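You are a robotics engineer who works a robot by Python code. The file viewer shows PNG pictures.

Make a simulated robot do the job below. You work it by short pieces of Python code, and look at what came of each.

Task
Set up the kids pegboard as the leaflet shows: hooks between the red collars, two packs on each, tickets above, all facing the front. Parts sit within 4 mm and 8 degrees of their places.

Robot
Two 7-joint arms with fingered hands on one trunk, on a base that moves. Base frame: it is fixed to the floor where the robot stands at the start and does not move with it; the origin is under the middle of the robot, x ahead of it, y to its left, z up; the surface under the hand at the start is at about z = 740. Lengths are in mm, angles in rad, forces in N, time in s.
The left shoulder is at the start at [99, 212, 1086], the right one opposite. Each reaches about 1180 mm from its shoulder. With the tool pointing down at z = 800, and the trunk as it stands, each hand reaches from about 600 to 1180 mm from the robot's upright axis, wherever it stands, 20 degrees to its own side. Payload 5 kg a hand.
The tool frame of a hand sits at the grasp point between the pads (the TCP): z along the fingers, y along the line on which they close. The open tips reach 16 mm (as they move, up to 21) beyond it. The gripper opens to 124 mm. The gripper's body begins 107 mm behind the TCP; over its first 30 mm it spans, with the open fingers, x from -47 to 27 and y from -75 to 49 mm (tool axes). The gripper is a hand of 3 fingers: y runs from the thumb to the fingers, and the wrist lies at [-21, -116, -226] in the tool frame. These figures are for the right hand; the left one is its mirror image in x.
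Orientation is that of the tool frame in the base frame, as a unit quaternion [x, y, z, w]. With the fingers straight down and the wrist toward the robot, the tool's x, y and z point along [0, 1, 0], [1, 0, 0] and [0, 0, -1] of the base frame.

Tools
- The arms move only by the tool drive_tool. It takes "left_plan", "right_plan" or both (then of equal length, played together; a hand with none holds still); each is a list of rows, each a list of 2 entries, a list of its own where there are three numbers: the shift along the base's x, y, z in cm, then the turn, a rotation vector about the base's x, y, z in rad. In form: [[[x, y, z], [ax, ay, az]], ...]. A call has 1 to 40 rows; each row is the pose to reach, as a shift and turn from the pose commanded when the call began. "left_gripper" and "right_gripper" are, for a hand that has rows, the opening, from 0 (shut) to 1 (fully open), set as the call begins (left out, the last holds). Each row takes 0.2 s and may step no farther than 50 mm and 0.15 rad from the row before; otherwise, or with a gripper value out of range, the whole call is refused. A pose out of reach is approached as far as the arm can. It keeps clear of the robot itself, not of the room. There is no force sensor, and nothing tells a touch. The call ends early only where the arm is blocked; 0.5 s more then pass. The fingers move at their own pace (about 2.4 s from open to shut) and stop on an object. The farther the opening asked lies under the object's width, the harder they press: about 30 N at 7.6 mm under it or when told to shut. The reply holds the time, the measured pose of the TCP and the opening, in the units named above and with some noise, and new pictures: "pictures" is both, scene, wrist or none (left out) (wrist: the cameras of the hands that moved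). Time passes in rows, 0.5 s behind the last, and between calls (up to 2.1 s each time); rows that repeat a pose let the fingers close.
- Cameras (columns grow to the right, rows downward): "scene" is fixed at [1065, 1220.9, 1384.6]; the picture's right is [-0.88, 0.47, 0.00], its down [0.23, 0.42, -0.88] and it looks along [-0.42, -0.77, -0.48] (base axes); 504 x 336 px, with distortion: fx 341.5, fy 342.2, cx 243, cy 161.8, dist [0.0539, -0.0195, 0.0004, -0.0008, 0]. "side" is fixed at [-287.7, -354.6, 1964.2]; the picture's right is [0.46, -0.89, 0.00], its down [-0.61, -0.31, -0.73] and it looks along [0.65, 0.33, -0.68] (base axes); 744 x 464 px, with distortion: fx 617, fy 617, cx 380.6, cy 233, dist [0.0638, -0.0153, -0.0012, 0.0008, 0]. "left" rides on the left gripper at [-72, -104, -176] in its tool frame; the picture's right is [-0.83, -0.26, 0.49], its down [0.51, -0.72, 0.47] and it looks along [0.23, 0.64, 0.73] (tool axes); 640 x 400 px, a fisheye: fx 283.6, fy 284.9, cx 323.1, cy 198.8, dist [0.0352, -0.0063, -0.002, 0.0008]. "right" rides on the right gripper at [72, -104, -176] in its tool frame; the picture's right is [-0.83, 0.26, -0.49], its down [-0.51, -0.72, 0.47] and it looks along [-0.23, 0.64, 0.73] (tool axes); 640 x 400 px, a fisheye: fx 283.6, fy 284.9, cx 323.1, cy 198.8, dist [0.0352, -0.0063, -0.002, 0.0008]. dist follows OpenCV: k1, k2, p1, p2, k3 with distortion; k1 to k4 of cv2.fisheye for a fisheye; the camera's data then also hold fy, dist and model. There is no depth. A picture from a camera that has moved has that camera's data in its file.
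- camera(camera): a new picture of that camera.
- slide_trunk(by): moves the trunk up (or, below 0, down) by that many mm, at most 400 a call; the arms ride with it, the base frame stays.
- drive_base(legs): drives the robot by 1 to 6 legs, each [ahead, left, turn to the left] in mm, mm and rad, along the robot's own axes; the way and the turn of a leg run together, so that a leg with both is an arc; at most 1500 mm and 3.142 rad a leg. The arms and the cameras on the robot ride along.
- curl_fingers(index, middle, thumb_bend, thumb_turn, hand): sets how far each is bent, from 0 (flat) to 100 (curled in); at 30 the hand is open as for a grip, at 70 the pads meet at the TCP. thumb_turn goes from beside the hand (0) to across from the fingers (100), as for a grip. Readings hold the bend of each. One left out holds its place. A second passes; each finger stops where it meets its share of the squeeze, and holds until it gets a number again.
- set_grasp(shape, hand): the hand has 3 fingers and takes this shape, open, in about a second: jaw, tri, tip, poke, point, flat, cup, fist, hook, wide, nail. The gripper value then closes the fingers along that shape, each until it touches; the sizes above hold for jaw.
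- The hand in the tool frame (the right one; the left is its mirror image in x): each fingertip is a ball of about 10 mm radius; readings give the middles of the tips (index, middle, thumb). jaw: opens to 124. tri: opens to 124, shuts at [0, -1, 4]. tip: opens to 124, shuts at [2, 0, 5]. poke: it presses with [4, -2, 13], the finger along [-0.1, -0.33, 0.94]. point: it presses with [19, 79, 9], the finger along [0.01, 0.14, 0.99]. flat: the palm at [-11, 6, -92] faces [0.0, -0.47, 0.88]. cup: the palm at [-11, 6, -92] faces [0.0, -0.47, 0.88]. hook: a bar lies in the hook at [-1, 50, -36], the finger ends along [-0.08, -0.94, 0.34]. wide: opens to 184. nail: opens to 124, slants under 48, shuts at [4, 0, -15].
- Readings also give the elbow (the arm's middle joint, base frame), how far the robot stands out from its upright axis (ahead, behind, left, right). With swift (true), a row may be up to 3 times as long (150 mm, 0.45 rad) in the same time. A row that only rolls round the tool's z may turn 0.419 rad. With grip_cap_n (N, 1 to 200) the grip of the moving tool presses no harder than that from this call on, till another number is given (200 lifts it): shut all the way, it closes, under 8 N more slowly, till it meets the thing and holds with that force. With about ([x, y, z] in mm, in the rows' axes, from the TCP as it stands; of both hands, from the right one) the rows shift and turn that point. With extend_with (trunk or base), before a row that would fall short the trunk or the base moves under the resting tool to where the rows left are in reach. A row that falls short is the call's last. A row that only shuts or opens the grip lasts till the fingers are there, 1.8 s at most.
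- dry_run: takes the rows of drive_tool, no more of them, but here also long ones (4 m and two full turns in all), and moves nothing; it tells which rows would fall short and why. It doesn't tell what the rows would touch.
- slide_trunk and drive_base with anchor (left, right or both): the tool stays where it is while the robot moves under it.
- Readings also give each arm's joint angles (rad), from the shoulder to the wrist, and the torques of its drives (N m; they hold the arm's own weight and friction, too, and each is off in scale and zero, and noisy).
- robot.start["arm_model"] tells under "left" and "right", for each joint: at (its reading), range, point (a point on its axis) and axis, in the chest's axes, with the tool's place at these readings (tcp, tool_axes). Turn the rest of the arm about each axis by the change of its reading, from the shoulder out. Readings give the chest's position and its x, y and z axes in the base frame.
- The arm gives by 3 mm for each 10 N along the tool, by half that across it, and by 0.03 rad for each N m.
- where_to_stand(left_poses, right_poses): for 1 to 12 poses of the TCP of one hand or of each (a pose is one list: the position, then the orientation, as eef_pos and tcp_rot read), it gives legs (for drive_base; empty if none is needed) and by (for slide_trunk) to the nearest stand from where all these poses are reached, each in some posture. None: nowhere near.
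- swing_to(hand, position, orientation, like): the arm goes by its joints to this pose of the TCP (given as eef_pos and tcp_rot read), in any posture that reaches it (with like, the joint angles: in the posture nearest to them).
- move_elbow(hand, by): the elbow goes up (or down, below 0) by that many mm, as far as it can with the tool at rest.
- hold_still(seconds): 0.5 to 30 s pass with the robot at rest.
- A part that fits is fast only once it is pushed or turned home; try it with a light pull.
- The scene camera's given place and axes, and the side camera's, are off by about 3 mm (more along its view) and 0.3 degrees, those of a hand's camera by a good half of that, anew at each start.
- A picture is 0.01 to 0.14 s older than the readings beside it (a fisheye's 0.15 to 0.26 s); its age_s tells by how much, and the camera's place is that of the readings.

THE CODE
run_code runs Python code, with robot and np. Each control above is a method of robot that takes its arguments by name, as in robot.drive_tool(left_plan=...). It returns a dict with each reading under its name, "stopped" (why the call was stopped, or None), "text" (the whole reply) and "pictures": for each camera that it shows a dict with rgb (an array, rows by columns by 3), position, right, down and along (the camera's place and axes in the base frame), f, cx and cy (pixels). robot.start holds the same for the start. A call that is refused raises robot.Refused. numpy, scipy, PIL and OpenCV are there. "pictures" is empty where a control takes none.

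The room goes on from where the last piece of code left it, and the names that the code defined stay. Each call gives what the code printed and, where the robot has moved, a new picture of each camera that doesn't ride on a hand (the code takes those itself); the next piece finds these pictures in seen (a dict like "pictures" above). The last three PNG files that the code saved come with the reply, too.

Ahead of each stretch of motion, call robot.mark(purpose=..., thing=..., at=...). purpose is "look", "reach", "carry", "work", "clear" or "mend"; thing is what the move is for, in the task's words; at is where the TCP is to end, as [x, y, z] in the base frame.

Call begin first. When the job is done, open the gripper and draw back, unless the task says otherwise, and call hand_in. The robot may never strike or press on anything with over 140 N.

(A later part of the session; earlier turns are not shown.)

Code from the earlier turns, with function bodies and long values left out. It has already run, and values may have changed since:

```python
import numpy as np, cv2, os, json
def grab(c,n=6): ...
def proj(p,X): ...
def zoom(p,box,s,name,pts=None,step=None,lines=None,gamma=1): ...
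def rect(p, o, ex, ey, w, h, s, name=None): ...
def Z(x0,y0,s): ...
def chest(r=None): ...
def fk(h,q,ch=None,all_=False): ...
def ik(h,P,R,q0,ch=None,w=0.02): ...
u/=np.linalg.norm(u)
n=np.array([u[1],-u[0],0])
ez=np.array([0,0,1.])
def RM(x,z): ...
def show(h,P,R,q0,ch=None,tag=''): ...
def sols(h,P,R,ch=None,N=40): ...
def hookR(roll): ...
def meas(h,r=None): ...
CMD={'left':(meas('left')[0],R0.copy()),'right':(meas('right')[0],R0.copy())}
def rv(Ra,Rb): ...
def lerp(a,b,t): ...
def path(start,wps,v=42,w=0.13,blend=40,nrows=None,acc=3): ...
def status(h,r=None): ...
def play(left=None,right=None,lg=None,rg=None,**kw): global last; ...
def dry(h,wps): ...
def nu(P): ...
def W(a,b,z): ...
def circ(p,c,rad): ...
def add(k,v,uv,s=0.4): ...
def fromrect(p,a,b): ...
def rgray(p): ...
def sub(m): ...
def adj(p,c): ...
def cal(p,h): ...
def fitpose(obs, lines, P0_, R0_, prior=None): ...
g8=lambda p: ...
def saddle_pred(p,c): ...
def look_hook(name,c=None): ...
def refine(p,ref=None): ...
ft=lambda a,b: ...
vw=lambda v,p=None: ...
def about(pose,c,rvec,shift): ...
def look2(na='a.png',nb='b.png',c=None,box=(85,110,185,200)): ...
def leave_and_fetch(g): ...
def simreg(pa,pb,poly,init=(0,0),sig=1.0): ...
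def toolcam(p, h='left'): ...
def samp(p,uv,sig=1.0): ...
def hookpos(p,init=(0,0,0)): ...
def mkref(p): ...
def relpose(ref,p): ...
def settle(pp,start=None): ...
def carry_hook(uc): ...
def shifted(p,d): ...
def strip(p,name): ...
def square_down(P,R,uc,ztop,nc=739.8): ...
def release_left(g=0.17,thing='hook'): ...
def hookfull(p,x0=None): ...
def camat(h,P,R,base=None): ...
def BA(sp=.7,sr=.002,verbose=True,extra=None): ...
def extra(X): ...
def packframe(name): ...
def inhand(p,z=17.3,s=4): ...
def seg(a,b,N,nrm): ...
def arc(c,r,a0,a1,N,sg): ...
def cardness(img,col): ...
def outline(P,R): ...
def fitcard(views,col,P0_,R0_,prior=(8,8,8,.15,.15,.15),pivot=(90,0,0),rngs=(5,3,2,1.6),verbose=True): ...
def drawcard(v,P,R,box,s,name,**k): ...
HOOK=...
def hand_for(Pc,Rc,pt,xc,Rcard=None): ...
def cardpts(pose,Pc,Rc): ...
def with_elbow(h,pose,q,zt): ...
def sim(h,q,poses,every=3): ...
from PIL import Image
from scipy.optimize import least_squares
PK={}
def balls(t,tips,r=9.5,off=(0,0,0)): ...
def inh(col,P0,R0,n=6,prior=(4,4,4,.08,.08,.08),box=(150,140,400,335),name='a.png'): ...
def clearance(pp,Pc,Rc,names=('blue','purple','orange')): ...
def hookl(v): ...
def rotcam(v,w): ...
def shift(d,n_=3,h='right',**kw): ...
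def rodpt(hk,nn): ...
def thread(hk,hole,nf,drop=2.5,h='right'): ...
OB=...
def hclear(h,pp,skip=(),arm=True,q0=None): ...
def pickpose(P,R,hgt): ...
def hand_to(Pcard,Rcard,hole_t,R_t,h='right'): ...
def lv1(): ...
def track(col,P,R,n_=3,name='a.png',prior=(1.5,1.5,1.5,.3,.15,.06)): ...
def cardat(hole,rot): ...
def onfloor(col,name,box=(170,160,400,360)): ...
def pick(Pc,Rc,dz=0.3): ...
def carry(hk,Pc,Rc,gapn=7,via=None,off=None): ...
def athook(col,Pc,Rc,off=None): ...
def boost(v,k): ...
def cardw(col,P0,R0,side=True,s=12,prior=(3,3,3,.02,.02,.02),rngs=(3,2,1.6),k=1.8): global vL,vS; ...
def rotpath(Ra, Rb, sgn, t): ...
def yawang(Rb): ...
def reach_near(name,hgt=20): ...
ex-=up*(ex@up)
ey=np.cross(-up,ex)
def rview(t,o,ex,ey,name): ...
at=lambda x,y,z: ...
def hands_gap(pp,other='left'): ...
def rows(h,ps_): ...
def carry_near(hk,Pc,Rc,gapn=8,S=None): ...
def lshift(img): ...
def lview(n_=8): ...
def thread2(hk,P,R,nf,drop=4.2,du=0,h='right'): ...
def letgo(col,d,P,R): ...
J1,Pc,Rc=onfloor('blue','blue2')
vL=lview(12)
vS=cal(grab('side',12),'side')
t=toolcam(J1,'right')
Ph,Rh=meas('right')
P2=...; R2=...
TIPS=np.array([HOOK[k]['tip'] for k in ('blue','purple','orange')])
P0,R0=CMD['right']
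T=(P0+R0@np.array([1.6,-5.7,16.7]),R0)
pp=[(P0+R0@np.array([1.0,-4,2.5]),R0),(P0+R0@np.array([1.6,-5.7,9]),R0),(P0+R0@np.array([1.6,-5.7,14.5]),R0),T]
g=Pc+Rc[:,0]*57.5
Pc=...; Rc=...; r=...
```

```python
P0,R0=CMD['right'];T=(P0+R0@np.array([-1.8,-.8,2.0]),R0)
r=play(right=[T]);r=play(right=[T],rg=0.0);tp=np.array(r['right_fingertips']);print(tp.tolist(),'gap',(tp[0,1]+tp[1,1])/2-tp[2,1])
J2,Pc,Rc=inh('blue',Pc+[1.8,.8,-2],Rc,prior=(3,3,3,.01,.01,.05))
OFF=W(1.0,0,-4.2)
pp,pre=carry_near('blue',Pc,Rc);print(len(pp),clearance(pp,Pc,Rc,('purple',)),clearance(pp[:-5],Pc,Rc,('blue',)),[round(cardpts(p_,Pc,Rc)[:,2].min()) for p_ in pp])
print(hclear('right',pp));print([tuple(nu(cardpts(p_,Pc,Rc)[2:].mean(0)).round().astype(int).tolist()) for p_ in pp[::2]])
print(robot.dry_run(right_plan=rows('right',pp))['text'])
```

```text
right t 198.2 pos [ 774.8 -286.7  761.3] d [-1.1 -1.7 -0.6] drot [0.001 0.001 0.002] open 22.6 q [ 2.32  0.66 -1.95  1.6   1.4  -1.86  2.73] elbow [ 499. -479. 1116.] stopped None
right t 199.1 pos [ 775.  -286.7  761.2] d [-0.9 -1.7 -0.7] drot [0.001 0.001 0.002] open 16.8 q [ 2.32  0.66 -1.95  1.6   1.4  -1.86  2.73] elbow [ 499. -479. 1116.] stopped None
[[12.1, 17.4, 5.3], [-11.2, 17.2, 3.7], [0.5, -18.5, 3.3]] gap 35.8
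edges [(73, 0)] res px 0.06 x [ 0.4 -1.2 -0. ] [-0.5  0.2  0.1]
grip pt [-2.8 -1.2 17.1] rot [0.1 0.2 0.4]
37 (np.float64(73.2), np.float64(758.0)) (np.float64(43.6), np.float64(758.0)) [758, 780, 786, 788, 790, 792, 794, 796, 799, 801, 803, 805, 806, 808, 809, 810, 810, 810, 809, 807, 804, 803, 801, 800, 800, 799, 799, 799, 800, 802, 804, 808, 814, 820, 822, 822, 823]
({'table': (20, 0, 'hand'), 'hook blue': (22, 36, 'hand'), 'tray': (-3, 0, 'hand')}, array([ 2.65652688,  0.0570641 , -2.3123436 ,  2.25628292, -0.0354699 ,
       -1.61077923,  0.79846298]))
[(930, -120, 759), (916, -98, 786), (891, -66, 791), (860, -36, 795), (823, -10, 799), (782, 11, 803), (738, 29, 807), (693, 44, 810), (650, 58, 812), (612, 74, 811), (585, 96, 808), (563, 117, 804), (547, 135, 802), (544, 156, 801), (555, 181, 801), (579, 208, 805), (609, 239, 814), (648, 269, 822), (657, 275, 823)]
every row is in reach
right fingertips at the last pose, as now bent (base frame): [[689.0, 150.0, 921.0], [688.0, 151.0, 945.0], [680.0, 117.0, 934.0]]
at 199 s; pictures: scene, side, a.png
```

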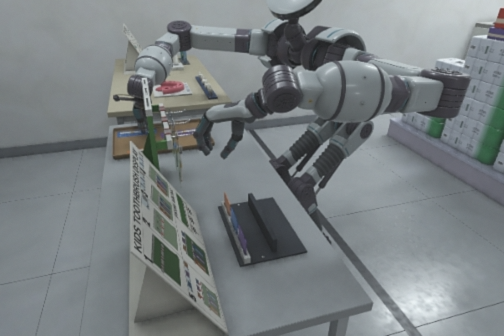

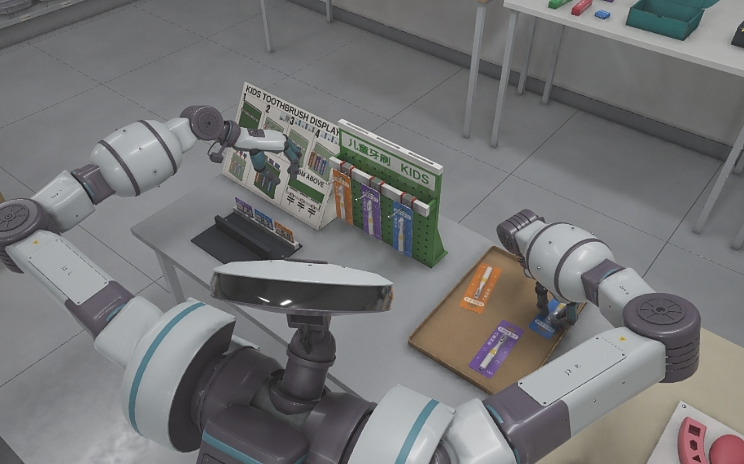

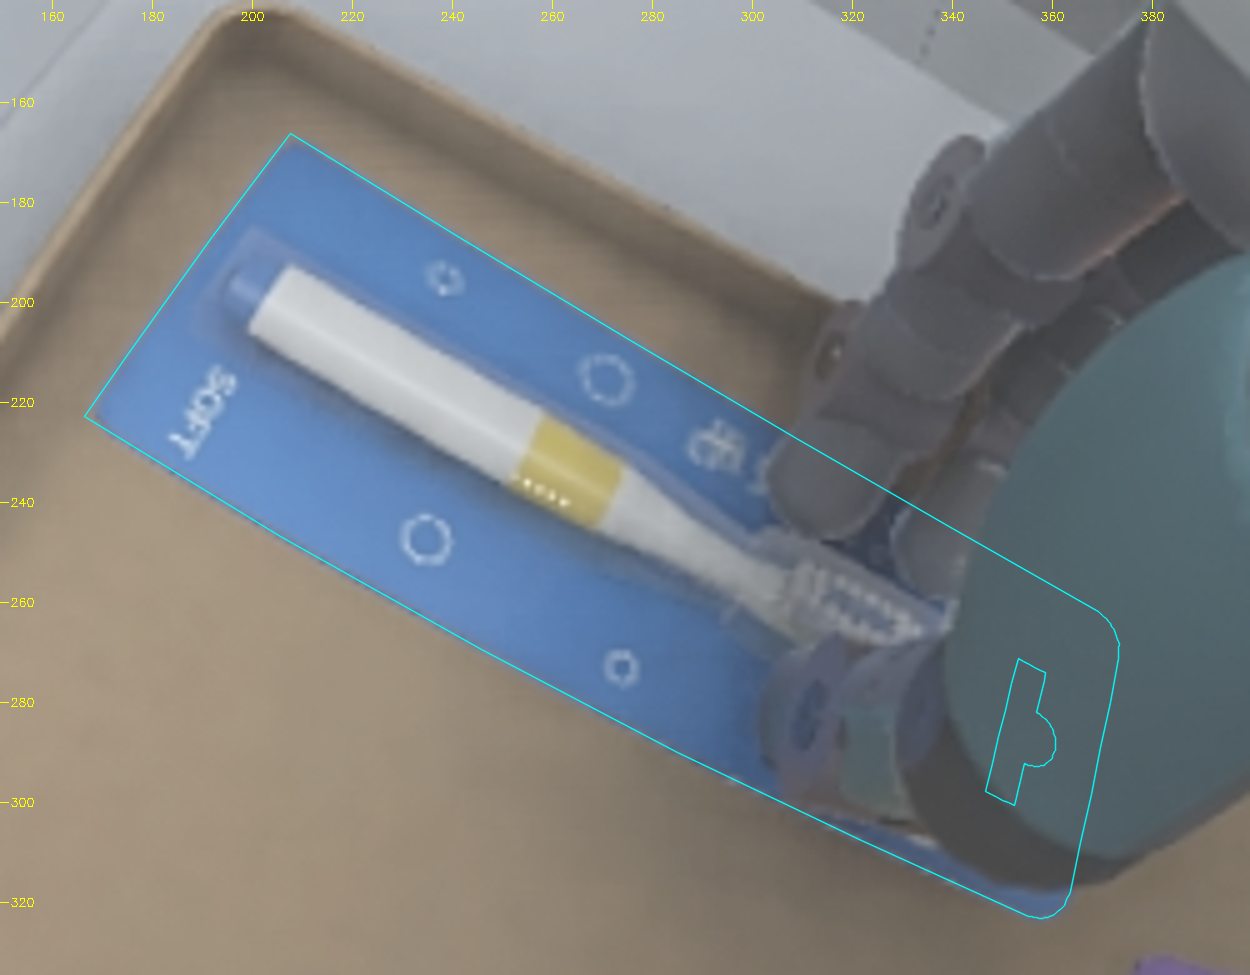

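```python
OFF=W(-.5,-.5,-4.2)
pp,pre=carry_near('blue',Pc,Rc)
S=CMD['right'];pp=[(S[0]+ez*4,S[1])]+pp
robot.mark(purpose='carry',thing='second blue pack',at=[float(v) for v in W(679,275,921).round()])
r=play(right=pp);print(r['right_fingertips'])
Pc,Rc,Pw8,Rw8=athook('blue',Pc,Rc)
```

```text
right t 207.2 pos [682.6 135.6 931.8] d [-0.1 -0.4 -1.9] drot [ 0.002  0.003 -0.001] open 15.6 q [ 2.42  0.23 -2.12  2.25 -0.16 -1.58  0.5 ] elbow [ 563. -290. 1171.] stopped None
[[11.6, 16.5, 3.8], [-13.6, 16.3, 4.3], [0.5, -18.5, 3.3]]
edges [(43, 0)] res px 0.08 x [-0.1  0.1 -0.9] [-0.3  0.8 -0.2]
grip pt [-2.9 -1.1 16.2] rot [-0.2  1.   0.3]
edges [(109, 30), (105, 21)] res px 0.27 x [-0.6  0.4  1.2] [-1.6 -0.4 -0.1]
hole [654.9 275.2 972.8] bottom [657.2 274.7 817.1] rot [-1.8 -0.8 -0.2]
true-read [ 0.4  0.  -3.6]
at 207 s; pictures: scene, side, c.png, a.png, b.png
```

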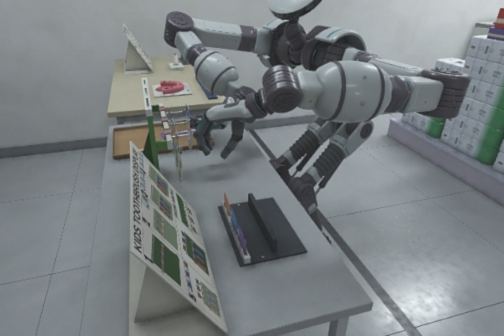

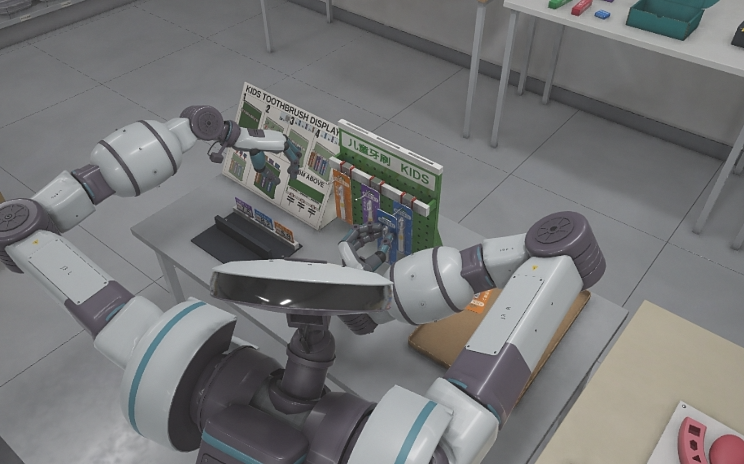

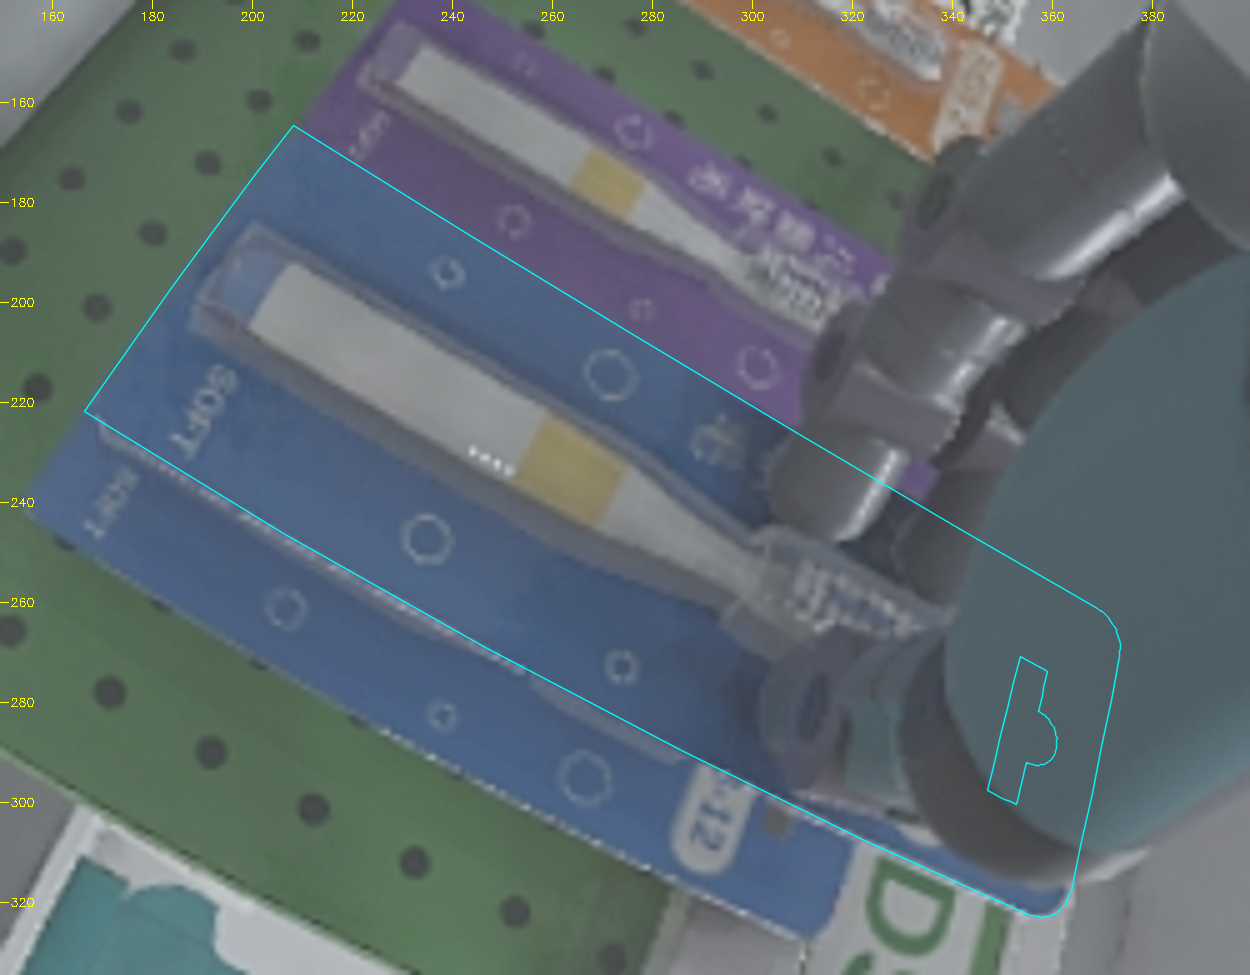

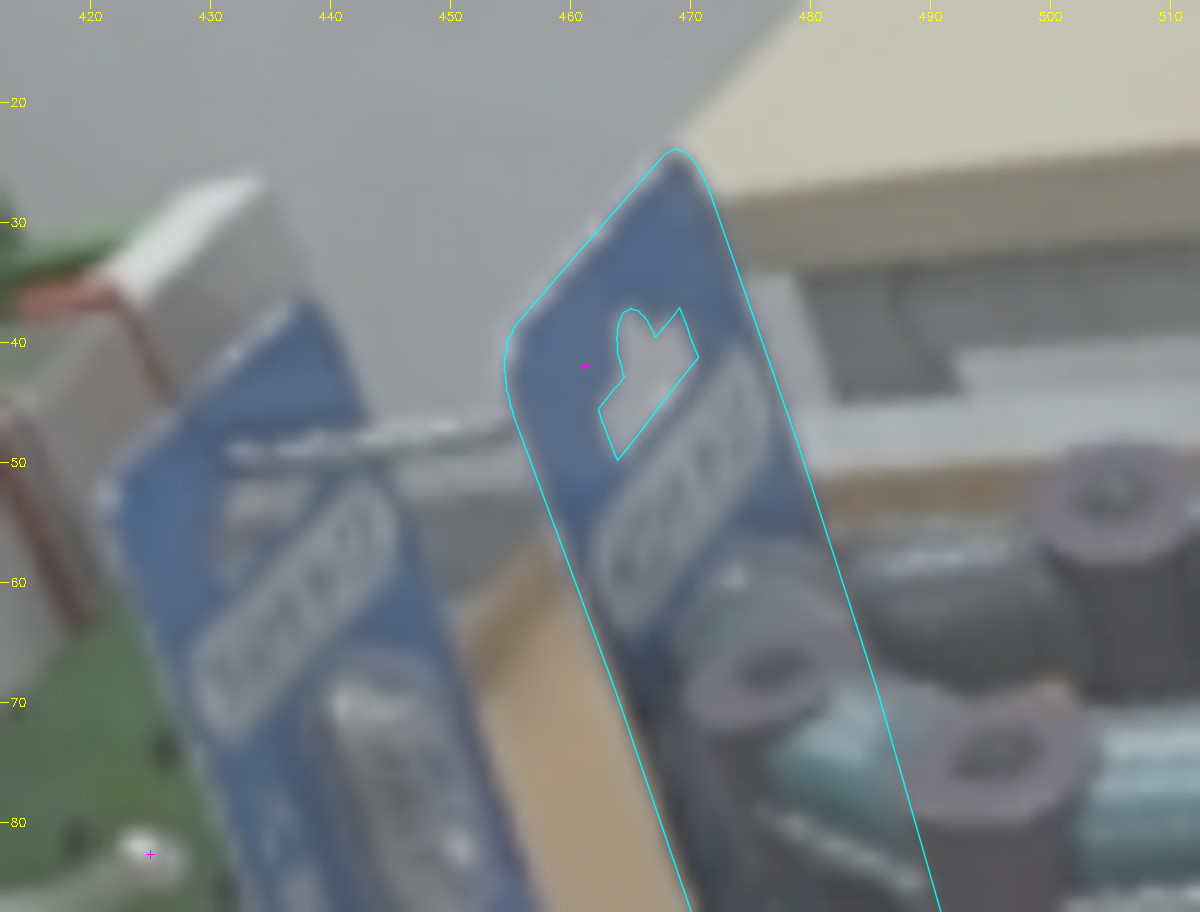

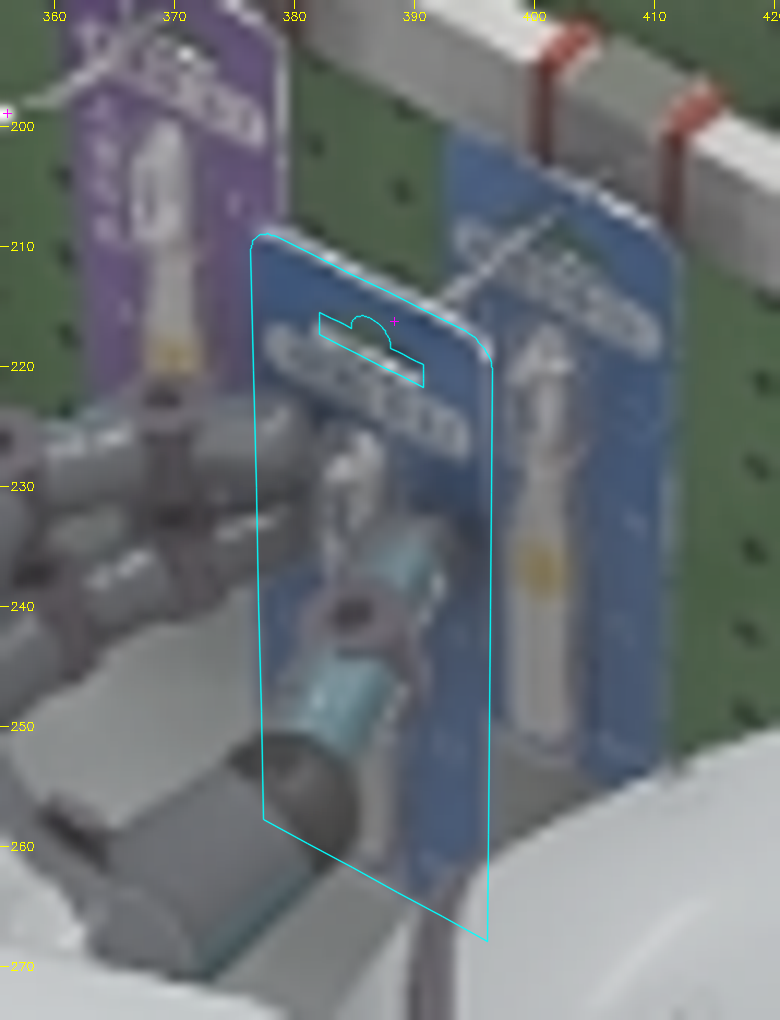

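```python
Ph,Rh=meas('right');h_=Pw8+Rw8[:,0]*16.3;Rw8=Rh@Rc;Pw8=h_-Rw8[:,0]*16.3
pp,(Pf,Rf)=thread2('blue',Pw8,Rw8,694.8,drop=4.5)
r=play(right=pp);print(r['right_fingertips'])
H9,Pc9,Rc9=inh('blue',Pc,Rc,name='c.png',n=3)
Pw9,Rw9=cardw('blue',Pf,Rf,prior=(2,2,2,.005,.01,.01))
```

```text
right t 209.0 pos [722.7 126.7 922.9] d [-0.2 -0.4 -0.2] drot [ 0.001 -0.    -0.003] open 15.6 q [ 2.42  0.25 -2.14  2.18 -0.22 -1.52  0.5 ] elbow [ 564. -302. 1160.] stopped None
[[11.6, 16.5, 3.8], [-13.6, 16.3, 4.3], [0.5, -18.5, 3.3]]
edges [(68, 0)] res px 0.09 x [-0.1 -0.4 -1.2] [-0.2 -0.2 -0.1]
grip pt [-3.1 -1.6 15. ] rot [-0.5  0.8  0.2]
edges [(91, 17), (93, 21)] res px 0.2 x [-1.4 -1.4 -0.9] [-1.5 -0.7 -0.2]
hole [693.3 273.4 964. ] bottom [701.3 272.9 808.5] rot [-0.7 -2.9 -0.2]
at 209 s; pictures: scene, side, c.png, a.png, b.png
```

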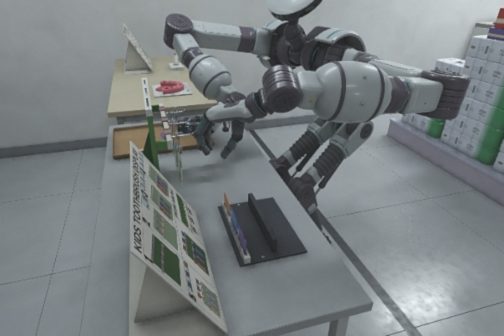

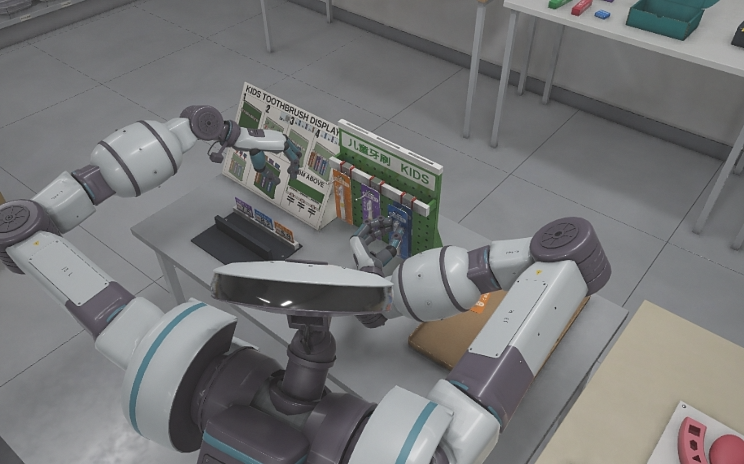

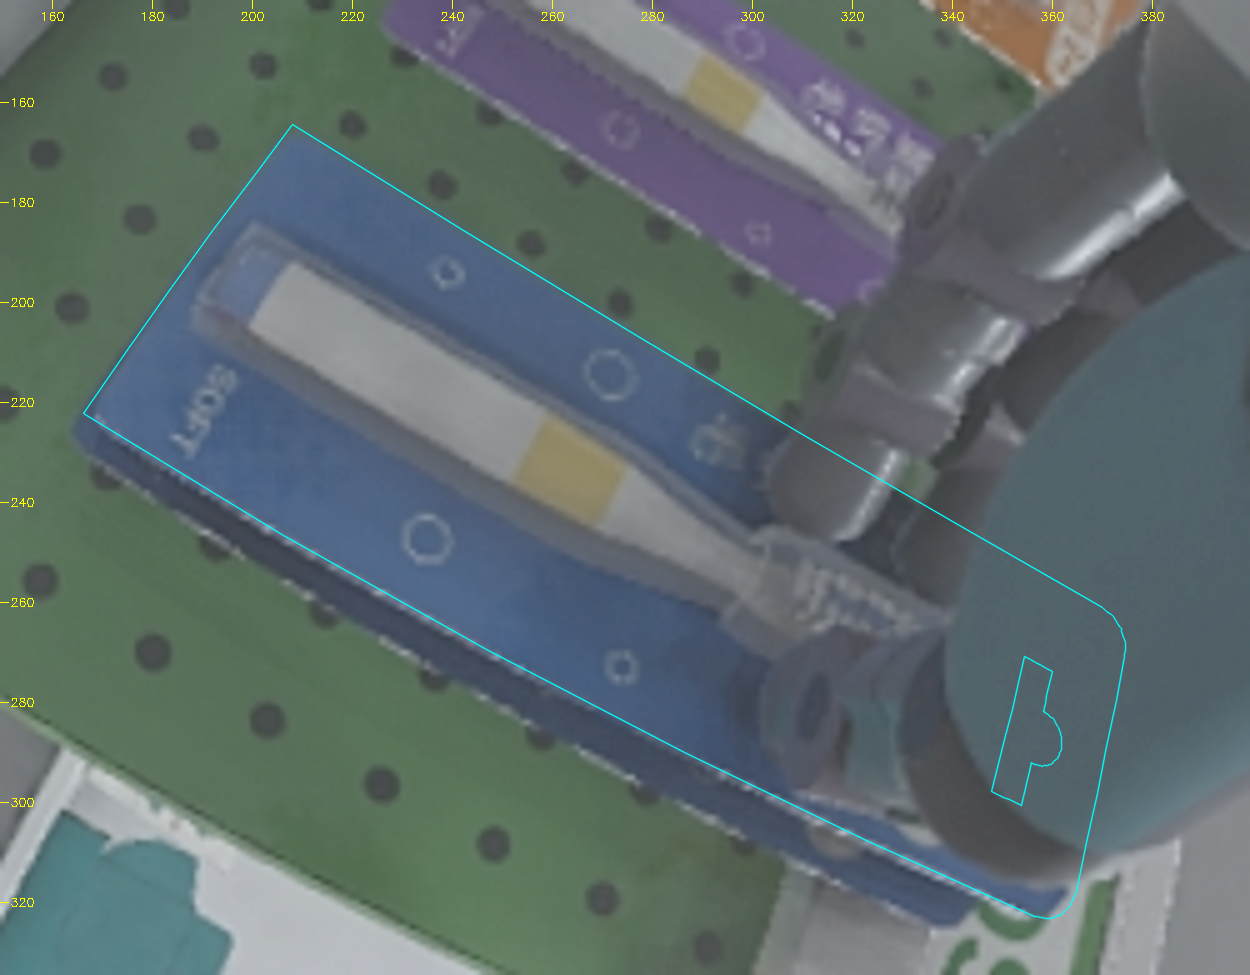

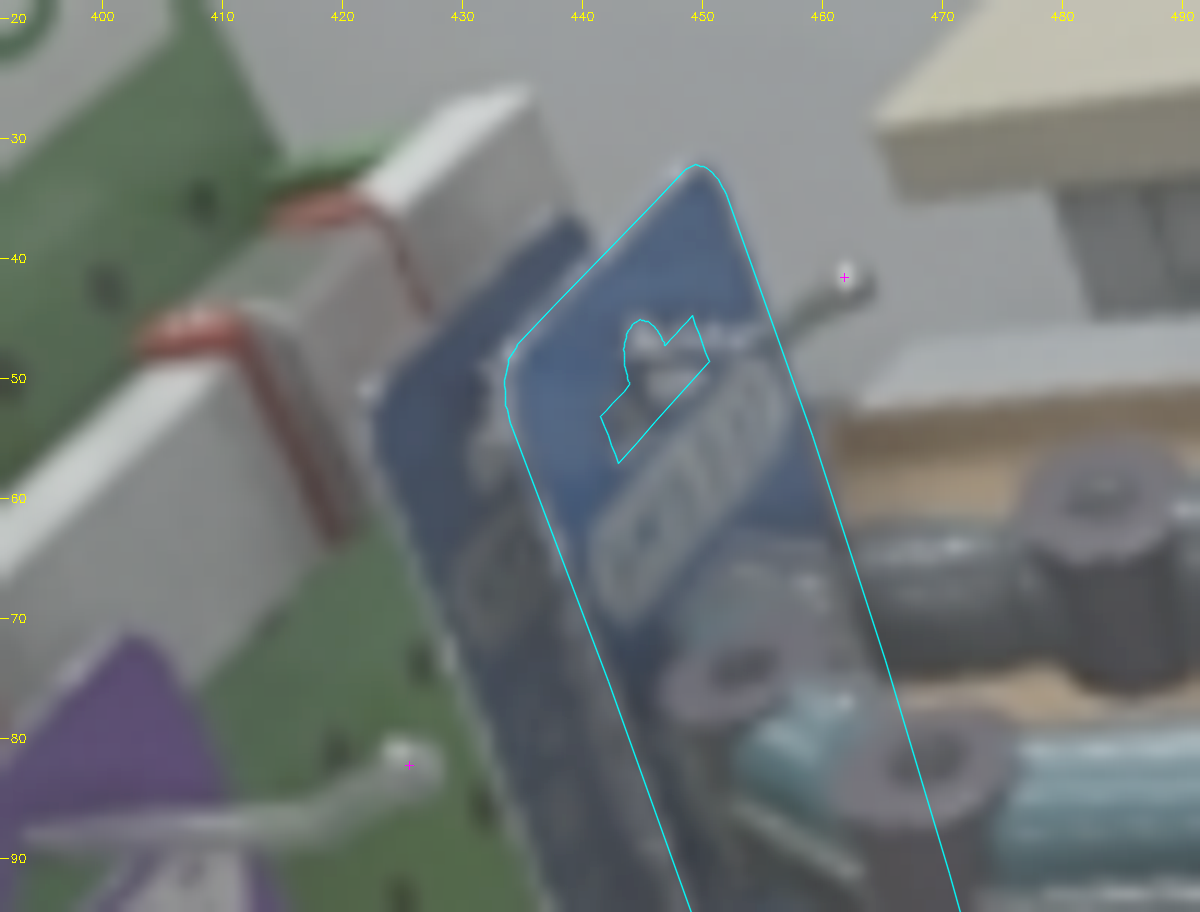

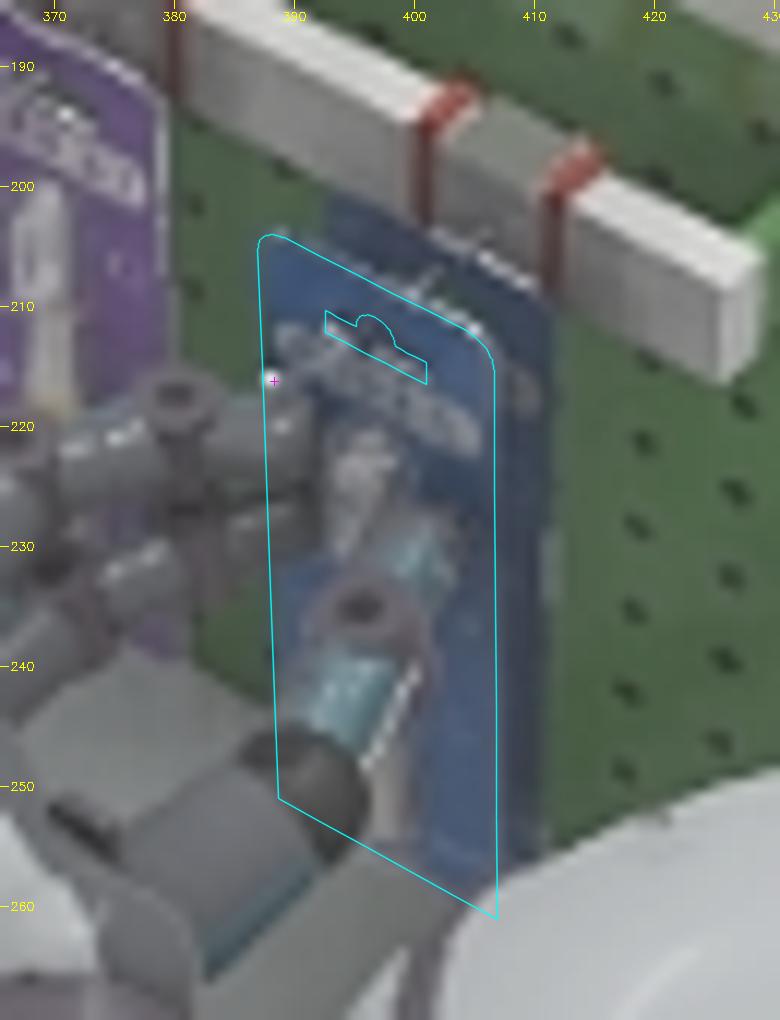

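```python
import inspect
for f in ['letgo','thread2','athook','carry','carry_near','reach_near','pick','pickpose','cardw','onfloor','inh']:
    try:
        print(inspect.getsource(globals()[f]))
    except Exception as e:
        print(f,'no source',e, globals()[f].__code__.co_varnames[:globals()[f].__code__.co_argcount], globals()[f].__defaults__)
print(OB)
print(PK)
```

```text
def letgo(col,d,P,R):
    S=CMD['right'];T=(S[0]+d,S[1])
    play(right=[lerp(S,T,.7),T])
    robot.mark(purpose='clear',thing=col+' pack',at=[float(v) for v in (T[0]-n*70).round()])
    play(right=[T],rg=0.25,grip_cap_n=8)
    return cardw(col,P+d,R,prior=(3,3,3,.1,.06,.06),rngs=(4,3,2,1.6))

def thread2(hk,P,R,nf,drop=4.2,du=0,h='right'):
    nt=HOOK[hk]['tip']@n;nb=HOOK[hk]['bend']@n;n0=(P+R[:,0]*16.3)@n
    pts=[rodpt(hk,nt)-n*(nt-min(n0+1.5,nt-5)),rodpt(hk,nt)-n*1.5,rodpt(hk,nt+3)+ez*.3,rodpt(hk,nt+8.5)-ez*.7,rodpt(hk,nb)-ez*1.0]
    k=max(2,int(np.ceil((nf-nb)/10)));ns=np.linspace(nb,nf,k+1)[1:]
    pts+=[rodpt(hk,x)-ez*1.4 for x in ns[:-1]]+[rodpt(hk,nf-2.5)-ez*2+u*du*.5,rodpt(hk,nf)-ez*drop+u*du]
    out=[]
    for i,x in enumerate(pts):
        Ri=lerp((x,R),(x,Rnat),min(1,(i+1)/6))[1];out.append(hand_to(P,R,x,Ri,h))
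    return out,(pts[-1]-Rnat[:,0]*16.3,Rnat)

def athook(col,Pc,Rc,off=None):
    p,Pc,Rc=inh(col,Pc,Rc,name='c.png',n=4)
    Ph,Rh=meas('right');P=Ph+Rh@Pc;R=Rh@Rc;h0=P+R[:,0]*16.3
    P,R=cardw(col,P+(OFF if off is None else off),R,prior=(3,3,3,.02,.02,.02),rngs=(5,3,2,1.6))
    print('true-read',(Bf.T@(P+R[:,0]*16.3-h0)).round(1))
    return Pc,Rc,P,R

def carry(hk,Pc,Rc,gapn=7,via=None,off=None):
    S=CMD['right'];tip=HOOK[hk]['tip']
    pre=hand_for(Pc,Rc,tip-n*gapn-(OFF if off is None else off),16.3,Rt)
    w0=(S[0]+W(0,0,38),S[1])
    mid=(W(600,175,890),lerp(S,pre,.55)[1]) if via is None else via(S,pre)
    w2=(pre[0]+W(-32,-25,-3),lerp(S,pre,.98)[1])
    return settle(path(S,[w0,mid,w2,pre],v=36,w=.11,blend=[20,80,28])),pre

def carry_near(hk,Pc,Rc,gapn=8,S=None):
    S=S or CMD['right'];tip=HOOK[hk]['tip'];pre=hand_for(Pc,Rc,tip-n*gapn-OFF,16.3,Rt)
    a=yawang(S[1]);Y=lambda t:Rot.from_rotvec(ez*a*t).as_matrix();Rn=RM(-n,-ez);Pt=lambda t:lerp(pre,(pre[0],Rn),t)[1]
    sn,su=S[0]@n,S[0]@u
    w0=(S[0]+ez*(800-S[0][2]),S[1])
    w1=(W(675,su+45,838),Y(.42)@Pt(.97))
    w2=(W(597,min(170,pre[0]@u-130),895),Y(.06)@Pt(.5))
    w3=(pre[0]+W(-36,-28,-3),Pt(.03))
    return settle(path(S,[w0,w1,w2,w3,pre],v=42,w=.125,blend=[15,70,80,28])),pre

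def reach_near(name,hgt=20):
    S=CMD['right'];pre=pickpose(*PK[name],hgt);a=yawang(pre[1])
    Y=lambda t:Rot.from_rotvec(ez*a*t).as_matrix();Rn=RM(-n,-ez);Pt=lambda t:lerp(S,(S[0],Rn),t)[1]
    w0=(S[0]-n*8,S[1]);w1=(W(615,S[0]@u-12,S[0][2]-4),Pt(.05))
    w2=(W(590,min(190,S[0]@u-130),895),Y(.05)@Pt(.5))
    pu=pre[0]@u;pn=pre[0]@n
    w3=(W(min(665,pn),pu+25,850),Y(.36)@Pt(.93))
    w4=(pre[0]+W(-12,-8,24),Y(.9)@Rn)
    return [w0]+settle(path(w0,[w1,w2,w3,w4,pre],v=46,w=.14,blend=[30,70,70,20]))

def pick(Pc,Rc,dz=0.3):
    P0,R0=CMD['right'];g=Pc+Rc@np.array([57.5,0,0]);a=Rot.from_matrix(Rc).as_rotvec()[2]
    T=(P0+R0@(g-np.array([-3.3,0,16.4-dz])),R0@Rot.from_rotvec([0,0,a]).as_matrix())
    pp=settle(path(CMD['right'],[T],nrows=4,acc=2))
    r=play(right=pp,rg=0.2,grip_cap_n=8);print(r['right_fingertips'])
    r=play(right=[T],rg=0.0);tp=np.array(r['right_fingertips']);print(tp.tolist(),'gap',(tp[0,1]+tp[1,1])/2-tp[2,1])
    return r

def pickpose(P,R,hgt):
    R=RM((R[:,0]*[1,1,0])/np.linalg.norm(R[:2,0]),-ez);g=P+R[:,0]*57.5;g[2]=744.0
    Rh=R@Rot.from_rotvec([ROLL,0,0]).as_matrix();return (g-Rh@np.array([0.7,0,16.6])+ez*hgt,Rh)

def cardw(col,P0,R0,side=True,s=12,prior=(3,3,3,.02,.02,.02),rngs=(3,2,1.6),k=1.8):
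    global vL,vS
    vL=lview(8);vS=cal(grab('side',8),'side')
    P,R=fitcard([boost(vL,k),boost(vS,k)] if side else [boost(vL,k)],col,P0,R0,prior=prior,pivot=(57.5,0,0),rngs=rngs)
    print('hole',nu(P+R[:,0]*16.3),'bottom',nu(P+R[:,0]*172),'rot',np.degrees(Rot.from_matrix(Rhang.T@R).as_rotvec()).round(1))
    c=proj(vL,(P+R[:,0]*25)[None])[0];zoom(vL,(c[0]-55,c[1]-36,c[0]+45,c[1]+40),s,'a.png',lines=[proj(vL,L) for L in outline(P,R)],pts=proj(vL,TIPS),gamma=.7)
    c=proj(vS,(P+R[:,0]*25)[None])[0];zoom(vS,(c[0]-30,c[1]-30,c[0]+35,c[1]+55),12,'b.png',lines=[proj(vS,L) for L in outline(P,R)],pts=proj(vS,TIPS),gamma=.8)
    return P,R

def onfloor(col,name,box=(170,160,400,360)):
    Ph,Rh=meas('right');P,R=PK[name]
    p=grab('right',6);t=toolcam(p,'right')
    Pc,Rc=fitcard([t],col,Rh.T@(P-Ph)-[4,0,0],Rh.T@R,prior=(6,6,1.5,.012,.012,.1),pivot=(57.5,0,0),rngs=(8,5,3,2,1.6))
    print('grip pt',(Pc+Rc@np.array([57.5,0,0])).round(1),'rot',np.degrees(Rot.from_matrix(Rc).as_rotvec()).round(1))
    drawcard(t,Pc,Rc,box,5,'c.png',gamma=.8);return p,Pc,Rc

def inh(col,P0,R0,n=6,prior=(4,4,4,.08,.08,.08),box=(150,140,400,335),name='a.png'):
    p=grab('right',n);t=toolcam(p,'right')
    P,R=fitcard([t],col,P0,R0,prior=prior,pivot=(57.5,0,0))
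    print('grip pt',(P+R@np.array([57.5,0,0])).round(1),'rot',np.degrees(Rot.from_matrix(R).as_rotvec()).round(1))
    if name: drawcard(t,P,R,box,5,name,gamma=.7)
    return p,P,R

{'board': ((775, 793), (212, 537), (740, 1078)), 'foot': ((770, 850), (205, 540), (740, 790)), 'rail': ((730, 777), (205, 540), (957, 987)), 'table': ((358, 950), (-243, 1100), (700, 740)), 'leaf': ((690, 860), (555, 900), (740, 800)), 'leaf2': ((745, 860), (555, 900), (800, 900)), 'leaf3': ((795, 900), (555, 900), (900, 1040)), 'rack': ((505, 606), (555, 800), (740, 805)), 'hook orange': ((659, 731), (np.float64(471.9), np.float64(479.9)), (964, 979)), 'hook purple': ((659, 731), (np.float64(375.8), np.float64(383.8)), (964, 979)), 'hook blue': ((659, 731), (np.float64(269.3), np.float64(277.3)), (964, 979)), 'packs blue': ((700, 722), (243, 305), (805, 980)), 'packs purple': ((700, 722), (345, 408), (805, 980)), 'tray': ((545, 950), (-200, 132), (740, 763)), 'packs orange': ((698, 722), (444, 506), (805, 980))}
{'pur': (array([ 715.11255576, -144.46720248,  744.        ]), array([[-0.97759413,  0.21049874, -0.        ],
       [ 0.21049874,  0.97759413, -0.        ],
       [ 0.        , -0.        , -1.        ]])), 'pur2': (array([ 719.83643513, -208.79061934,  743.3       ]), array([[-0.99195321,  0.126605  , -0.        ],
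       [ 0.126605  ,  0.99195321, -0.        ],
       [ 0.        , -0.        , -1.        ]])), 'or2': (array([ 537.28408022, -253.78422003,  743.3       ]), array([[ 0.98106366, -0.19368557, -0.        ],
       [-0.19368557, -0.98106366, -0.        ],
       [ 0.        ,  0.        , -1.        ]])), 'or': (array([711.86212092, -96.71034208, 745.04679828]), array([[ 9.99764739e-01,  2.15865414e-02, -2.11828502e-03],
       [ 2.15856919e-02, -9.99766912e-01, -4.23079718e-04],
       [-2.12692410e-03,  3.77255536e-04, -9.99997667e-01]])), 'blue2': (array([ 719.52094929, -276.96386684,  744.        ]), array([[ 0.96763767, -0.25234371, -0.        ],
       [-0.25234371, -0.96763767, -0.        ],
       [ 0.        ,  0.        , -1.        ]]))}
at 209 s; pictures: none, as the robot has not moved
```

```python
robot.mark(purpose='carry',thing='blue pack',at=[float(v) for v in (CMD['right'][0]+W(1.5,1.2,-2)).round()])
PB2,RB2=letgo('blue',W(1.5,1.2,-2),Pw9,Rw9)
print(status() if callable(status) else '')
```

```text
right t 209.6 pos [724.3 127.2 921.3] d [-0.3 -0.8  0.2] drot [ 0.001 -0.    -0.003] open 15.6 q [ 2.41  0.25 -2.14  2.17 -0.22 -1.52  0.5 ] elbow [ 565. -301. 1162.] stopped None
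right t 210.9 pos [724.1 127.4 921.2] d [-0.5 -0.6  0.1] drot [ 0.001 -0.    -0.003] open 29.9 q [ 2.41  0.25 -2.14  2.17 -0.22 -1.52  0.5 ] elbow [ 565. -301. 1162.] stopped None
edges [(102, 21), (95, 20)] res px 0.23 x [0.  0.3 1.1] [ 1.1 -0.2 -0.1]
hole [695.8 275.  962. ] bottom [704.3 274.1 806.5] rot [ 0.4 -3.1 -0.3]
Traceback (most recent call last):
  File "code160", line 3, in <module>
    print(status() if callable(status) else '')
          ~~~~~~^^
TypeError: status() missing 1 required positional argument: 'h'
at 211 s; pictures: scene, side, a.png, b.png
```

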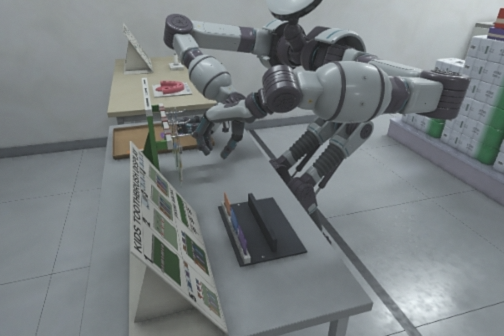

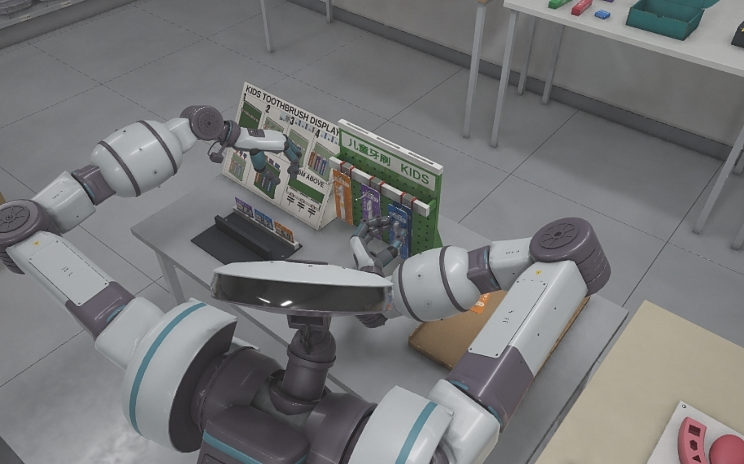

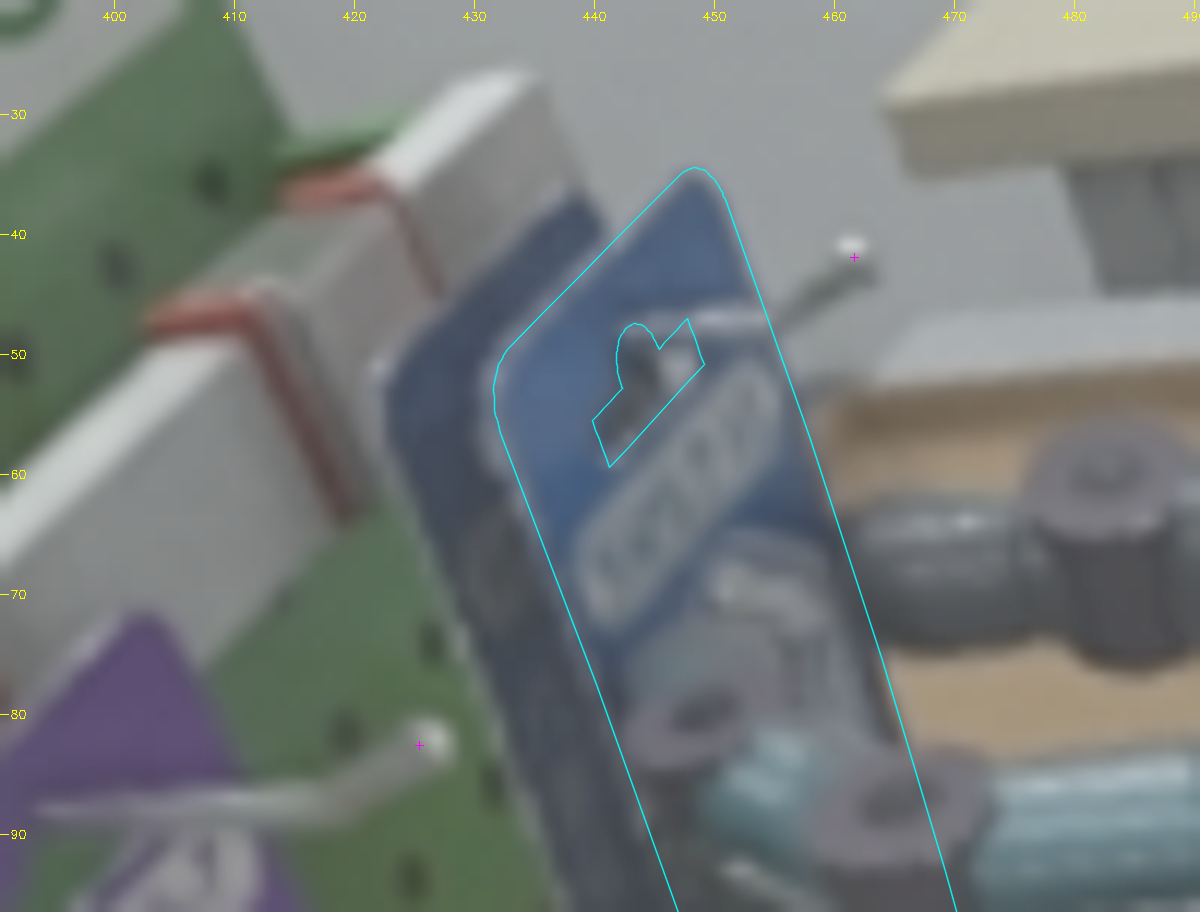

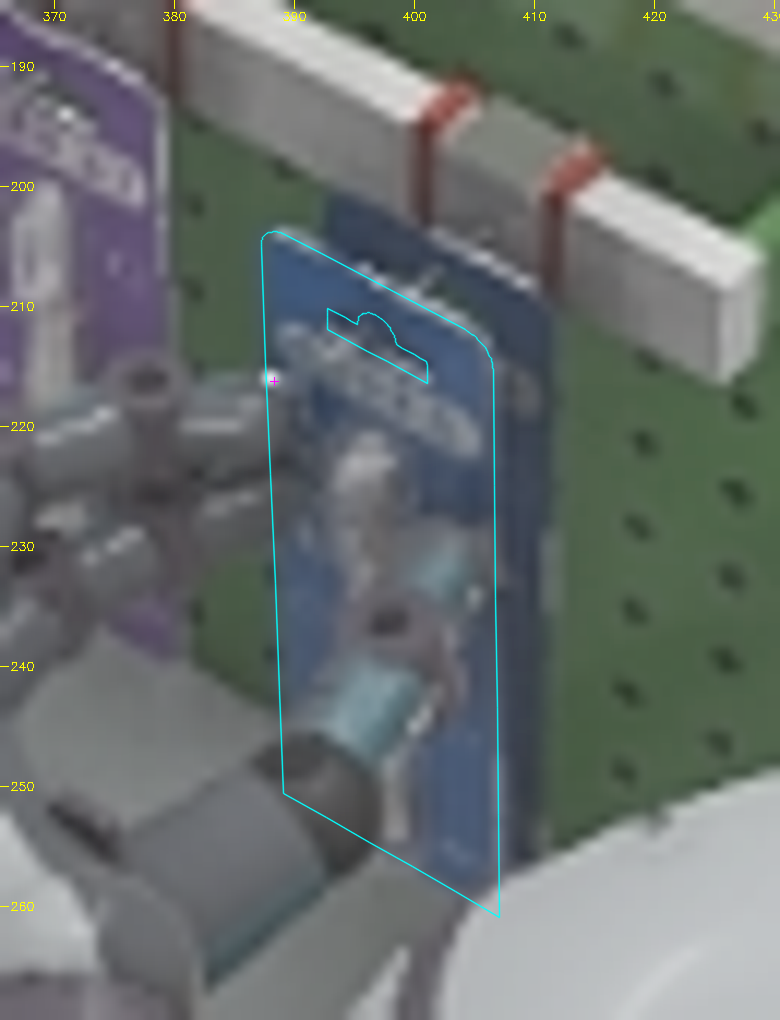

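```python
OB['packs blue']=((678,722),(243,305),(805,980))
S=CMD['right'];pre=pickpose(*PK['pur2'],20)
print(nu(S[0]),nu(pre[0]),pre[1].round(2))
```

```text
[681.4 277.6 921.1] [691.1 -57.5 780.6] [[-0.99  0.13  0.  ]
 [ 0.13  0.99  0.  ]
 [ 0.    0.   -1.  ]]
at 211 s; pictures: none, as the robot has not moved
```

```python
S=CMD['right'];pre=pickpose(*PK['pur2'],20)
w0=(S[0]-n*10,S[1]);w1=(W(620,S[0]@u-14,S[0][2]-4),lerp(S,pre,.04)[1])
w2=(W(625,95,852),lerp(S,pre,.72)[1])
w3=(pre[0]+W(-8,14,22),lerp(S,pre,.98)[1])
pp=[w0]+settle(path(w0,[w1,w2,w3,pre],v=46,w=.135,blend=[30,80,20]))
print(len(pp));print(hclear('right',pp))
for p_ in pp: print(nu(p_[0]),round(np.degrees(np.linalg.norm(rv(S[1],p_[1])))))
dry('right',pp)
```

```text
18
({'table': (25, 17, 'hand'), 'hook blue': (26, 1, 'hand'), 'packs blue': (-11, 0, 'hand'), 'tray': (2, 17, 'hand')}, array([ 2.44221891,  1.05500884, -2.04023994,  1.92617186,  2.09517201,
       -0.79186388, -0.87100669]))
[671.4 277.6 921.1] 0
[657.2 273.8 920. ] 1
[631.  263.2 916.6] 4
[621.1 242.6 908.9] 12
[621.2 222.9 901.3] 19
[621.8 203.1 893.7] 27
[622.4 183.4 886.1] 34
[623.  163.6 878.5] 41
[624.5 142.7 870.5] 49
[627.3 120.  861.9] 56
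[632.1  94.8 852.4] 64
[639.6  65.9 841.8] 71
[652.1  30.5 829. ] 79
[668.3  -8.3 815.2] 86
[680.5 -37.  803.9] 91
[687.8 -51.8 789.5] 93
[690.7 -56.9 781.5] 94
[691.1 -57.5 780.6] 94
every row is in reach
right fingertips at the last pose, as now bent (base frame): [[654.0, -177.0, 775.0], [679.0, -180.0, 776.0], [659.0, -228.0, 776.0]]
at 211 s; pictures: scene, side
```

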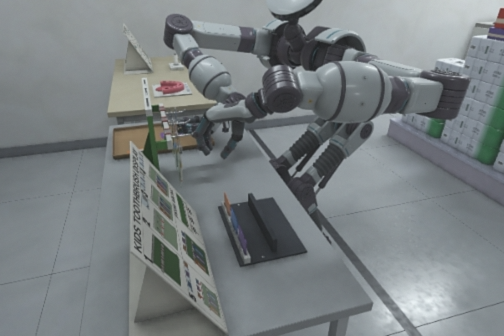

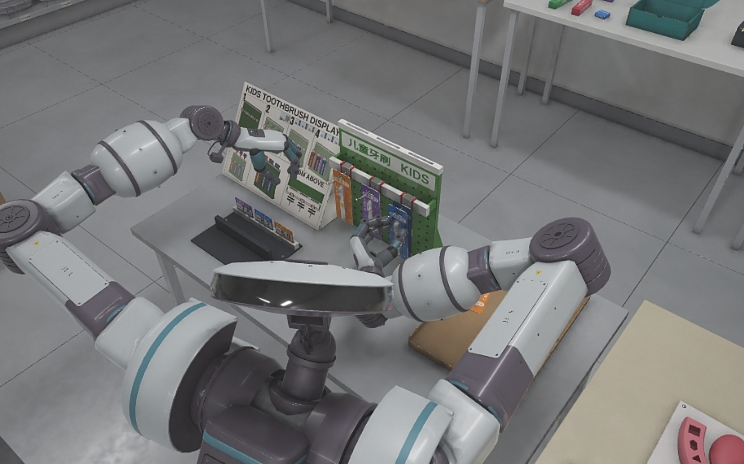

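```python
robot.mark(purpose='reach',thing='purple pack',at=[float(v) for v in (pre[0]-ez*20).round()])
r=play(right=pp)
p,Pc,Rc=onfloor('purple','pur2')
Image.fromarray(p['rgb'].astype(np.uint8)).save('a.png') if 'Image' in globals() else None
_=cardw('blue',PB2,RB2,prior=(3,3,3,.1,.06,.06),rngs=(4,3,2,1.6))
Image.fromarray(p['rgb'].astype(np.uint8)).save('b.png')
```

```text
right t 214.8 pos [ 662.6 -203.3  781.9] d [-0.9 -1.6  1.3] drot [0.001 0.    0.001] open 30.3 q [ 2.39  1.06 -1.99  1.92  2.07 -0.81 -0.87] elbow [ 357. -612. 1122.] stopped None
edges [(88, 0)] res px 0.08 x [ 3.7 -1.4 -1.9] [0.4 0.3 2.3]
grip pt [-0.3  0.2 36.7] rot [0.7 0.3 2.3]
edges [(147, 25), (145, 21)] res px 0.15 x [ 0.2  0.2 -0.5] [ 0.2  0.8 -0.1]
hole [695.8 275.3 961.7] bottom [702.2 274.1 806.2] rot [ 0.6 -2.3 -0.4]
at 215 s; pictures: scene, side, c.png, a.png, b.png
```

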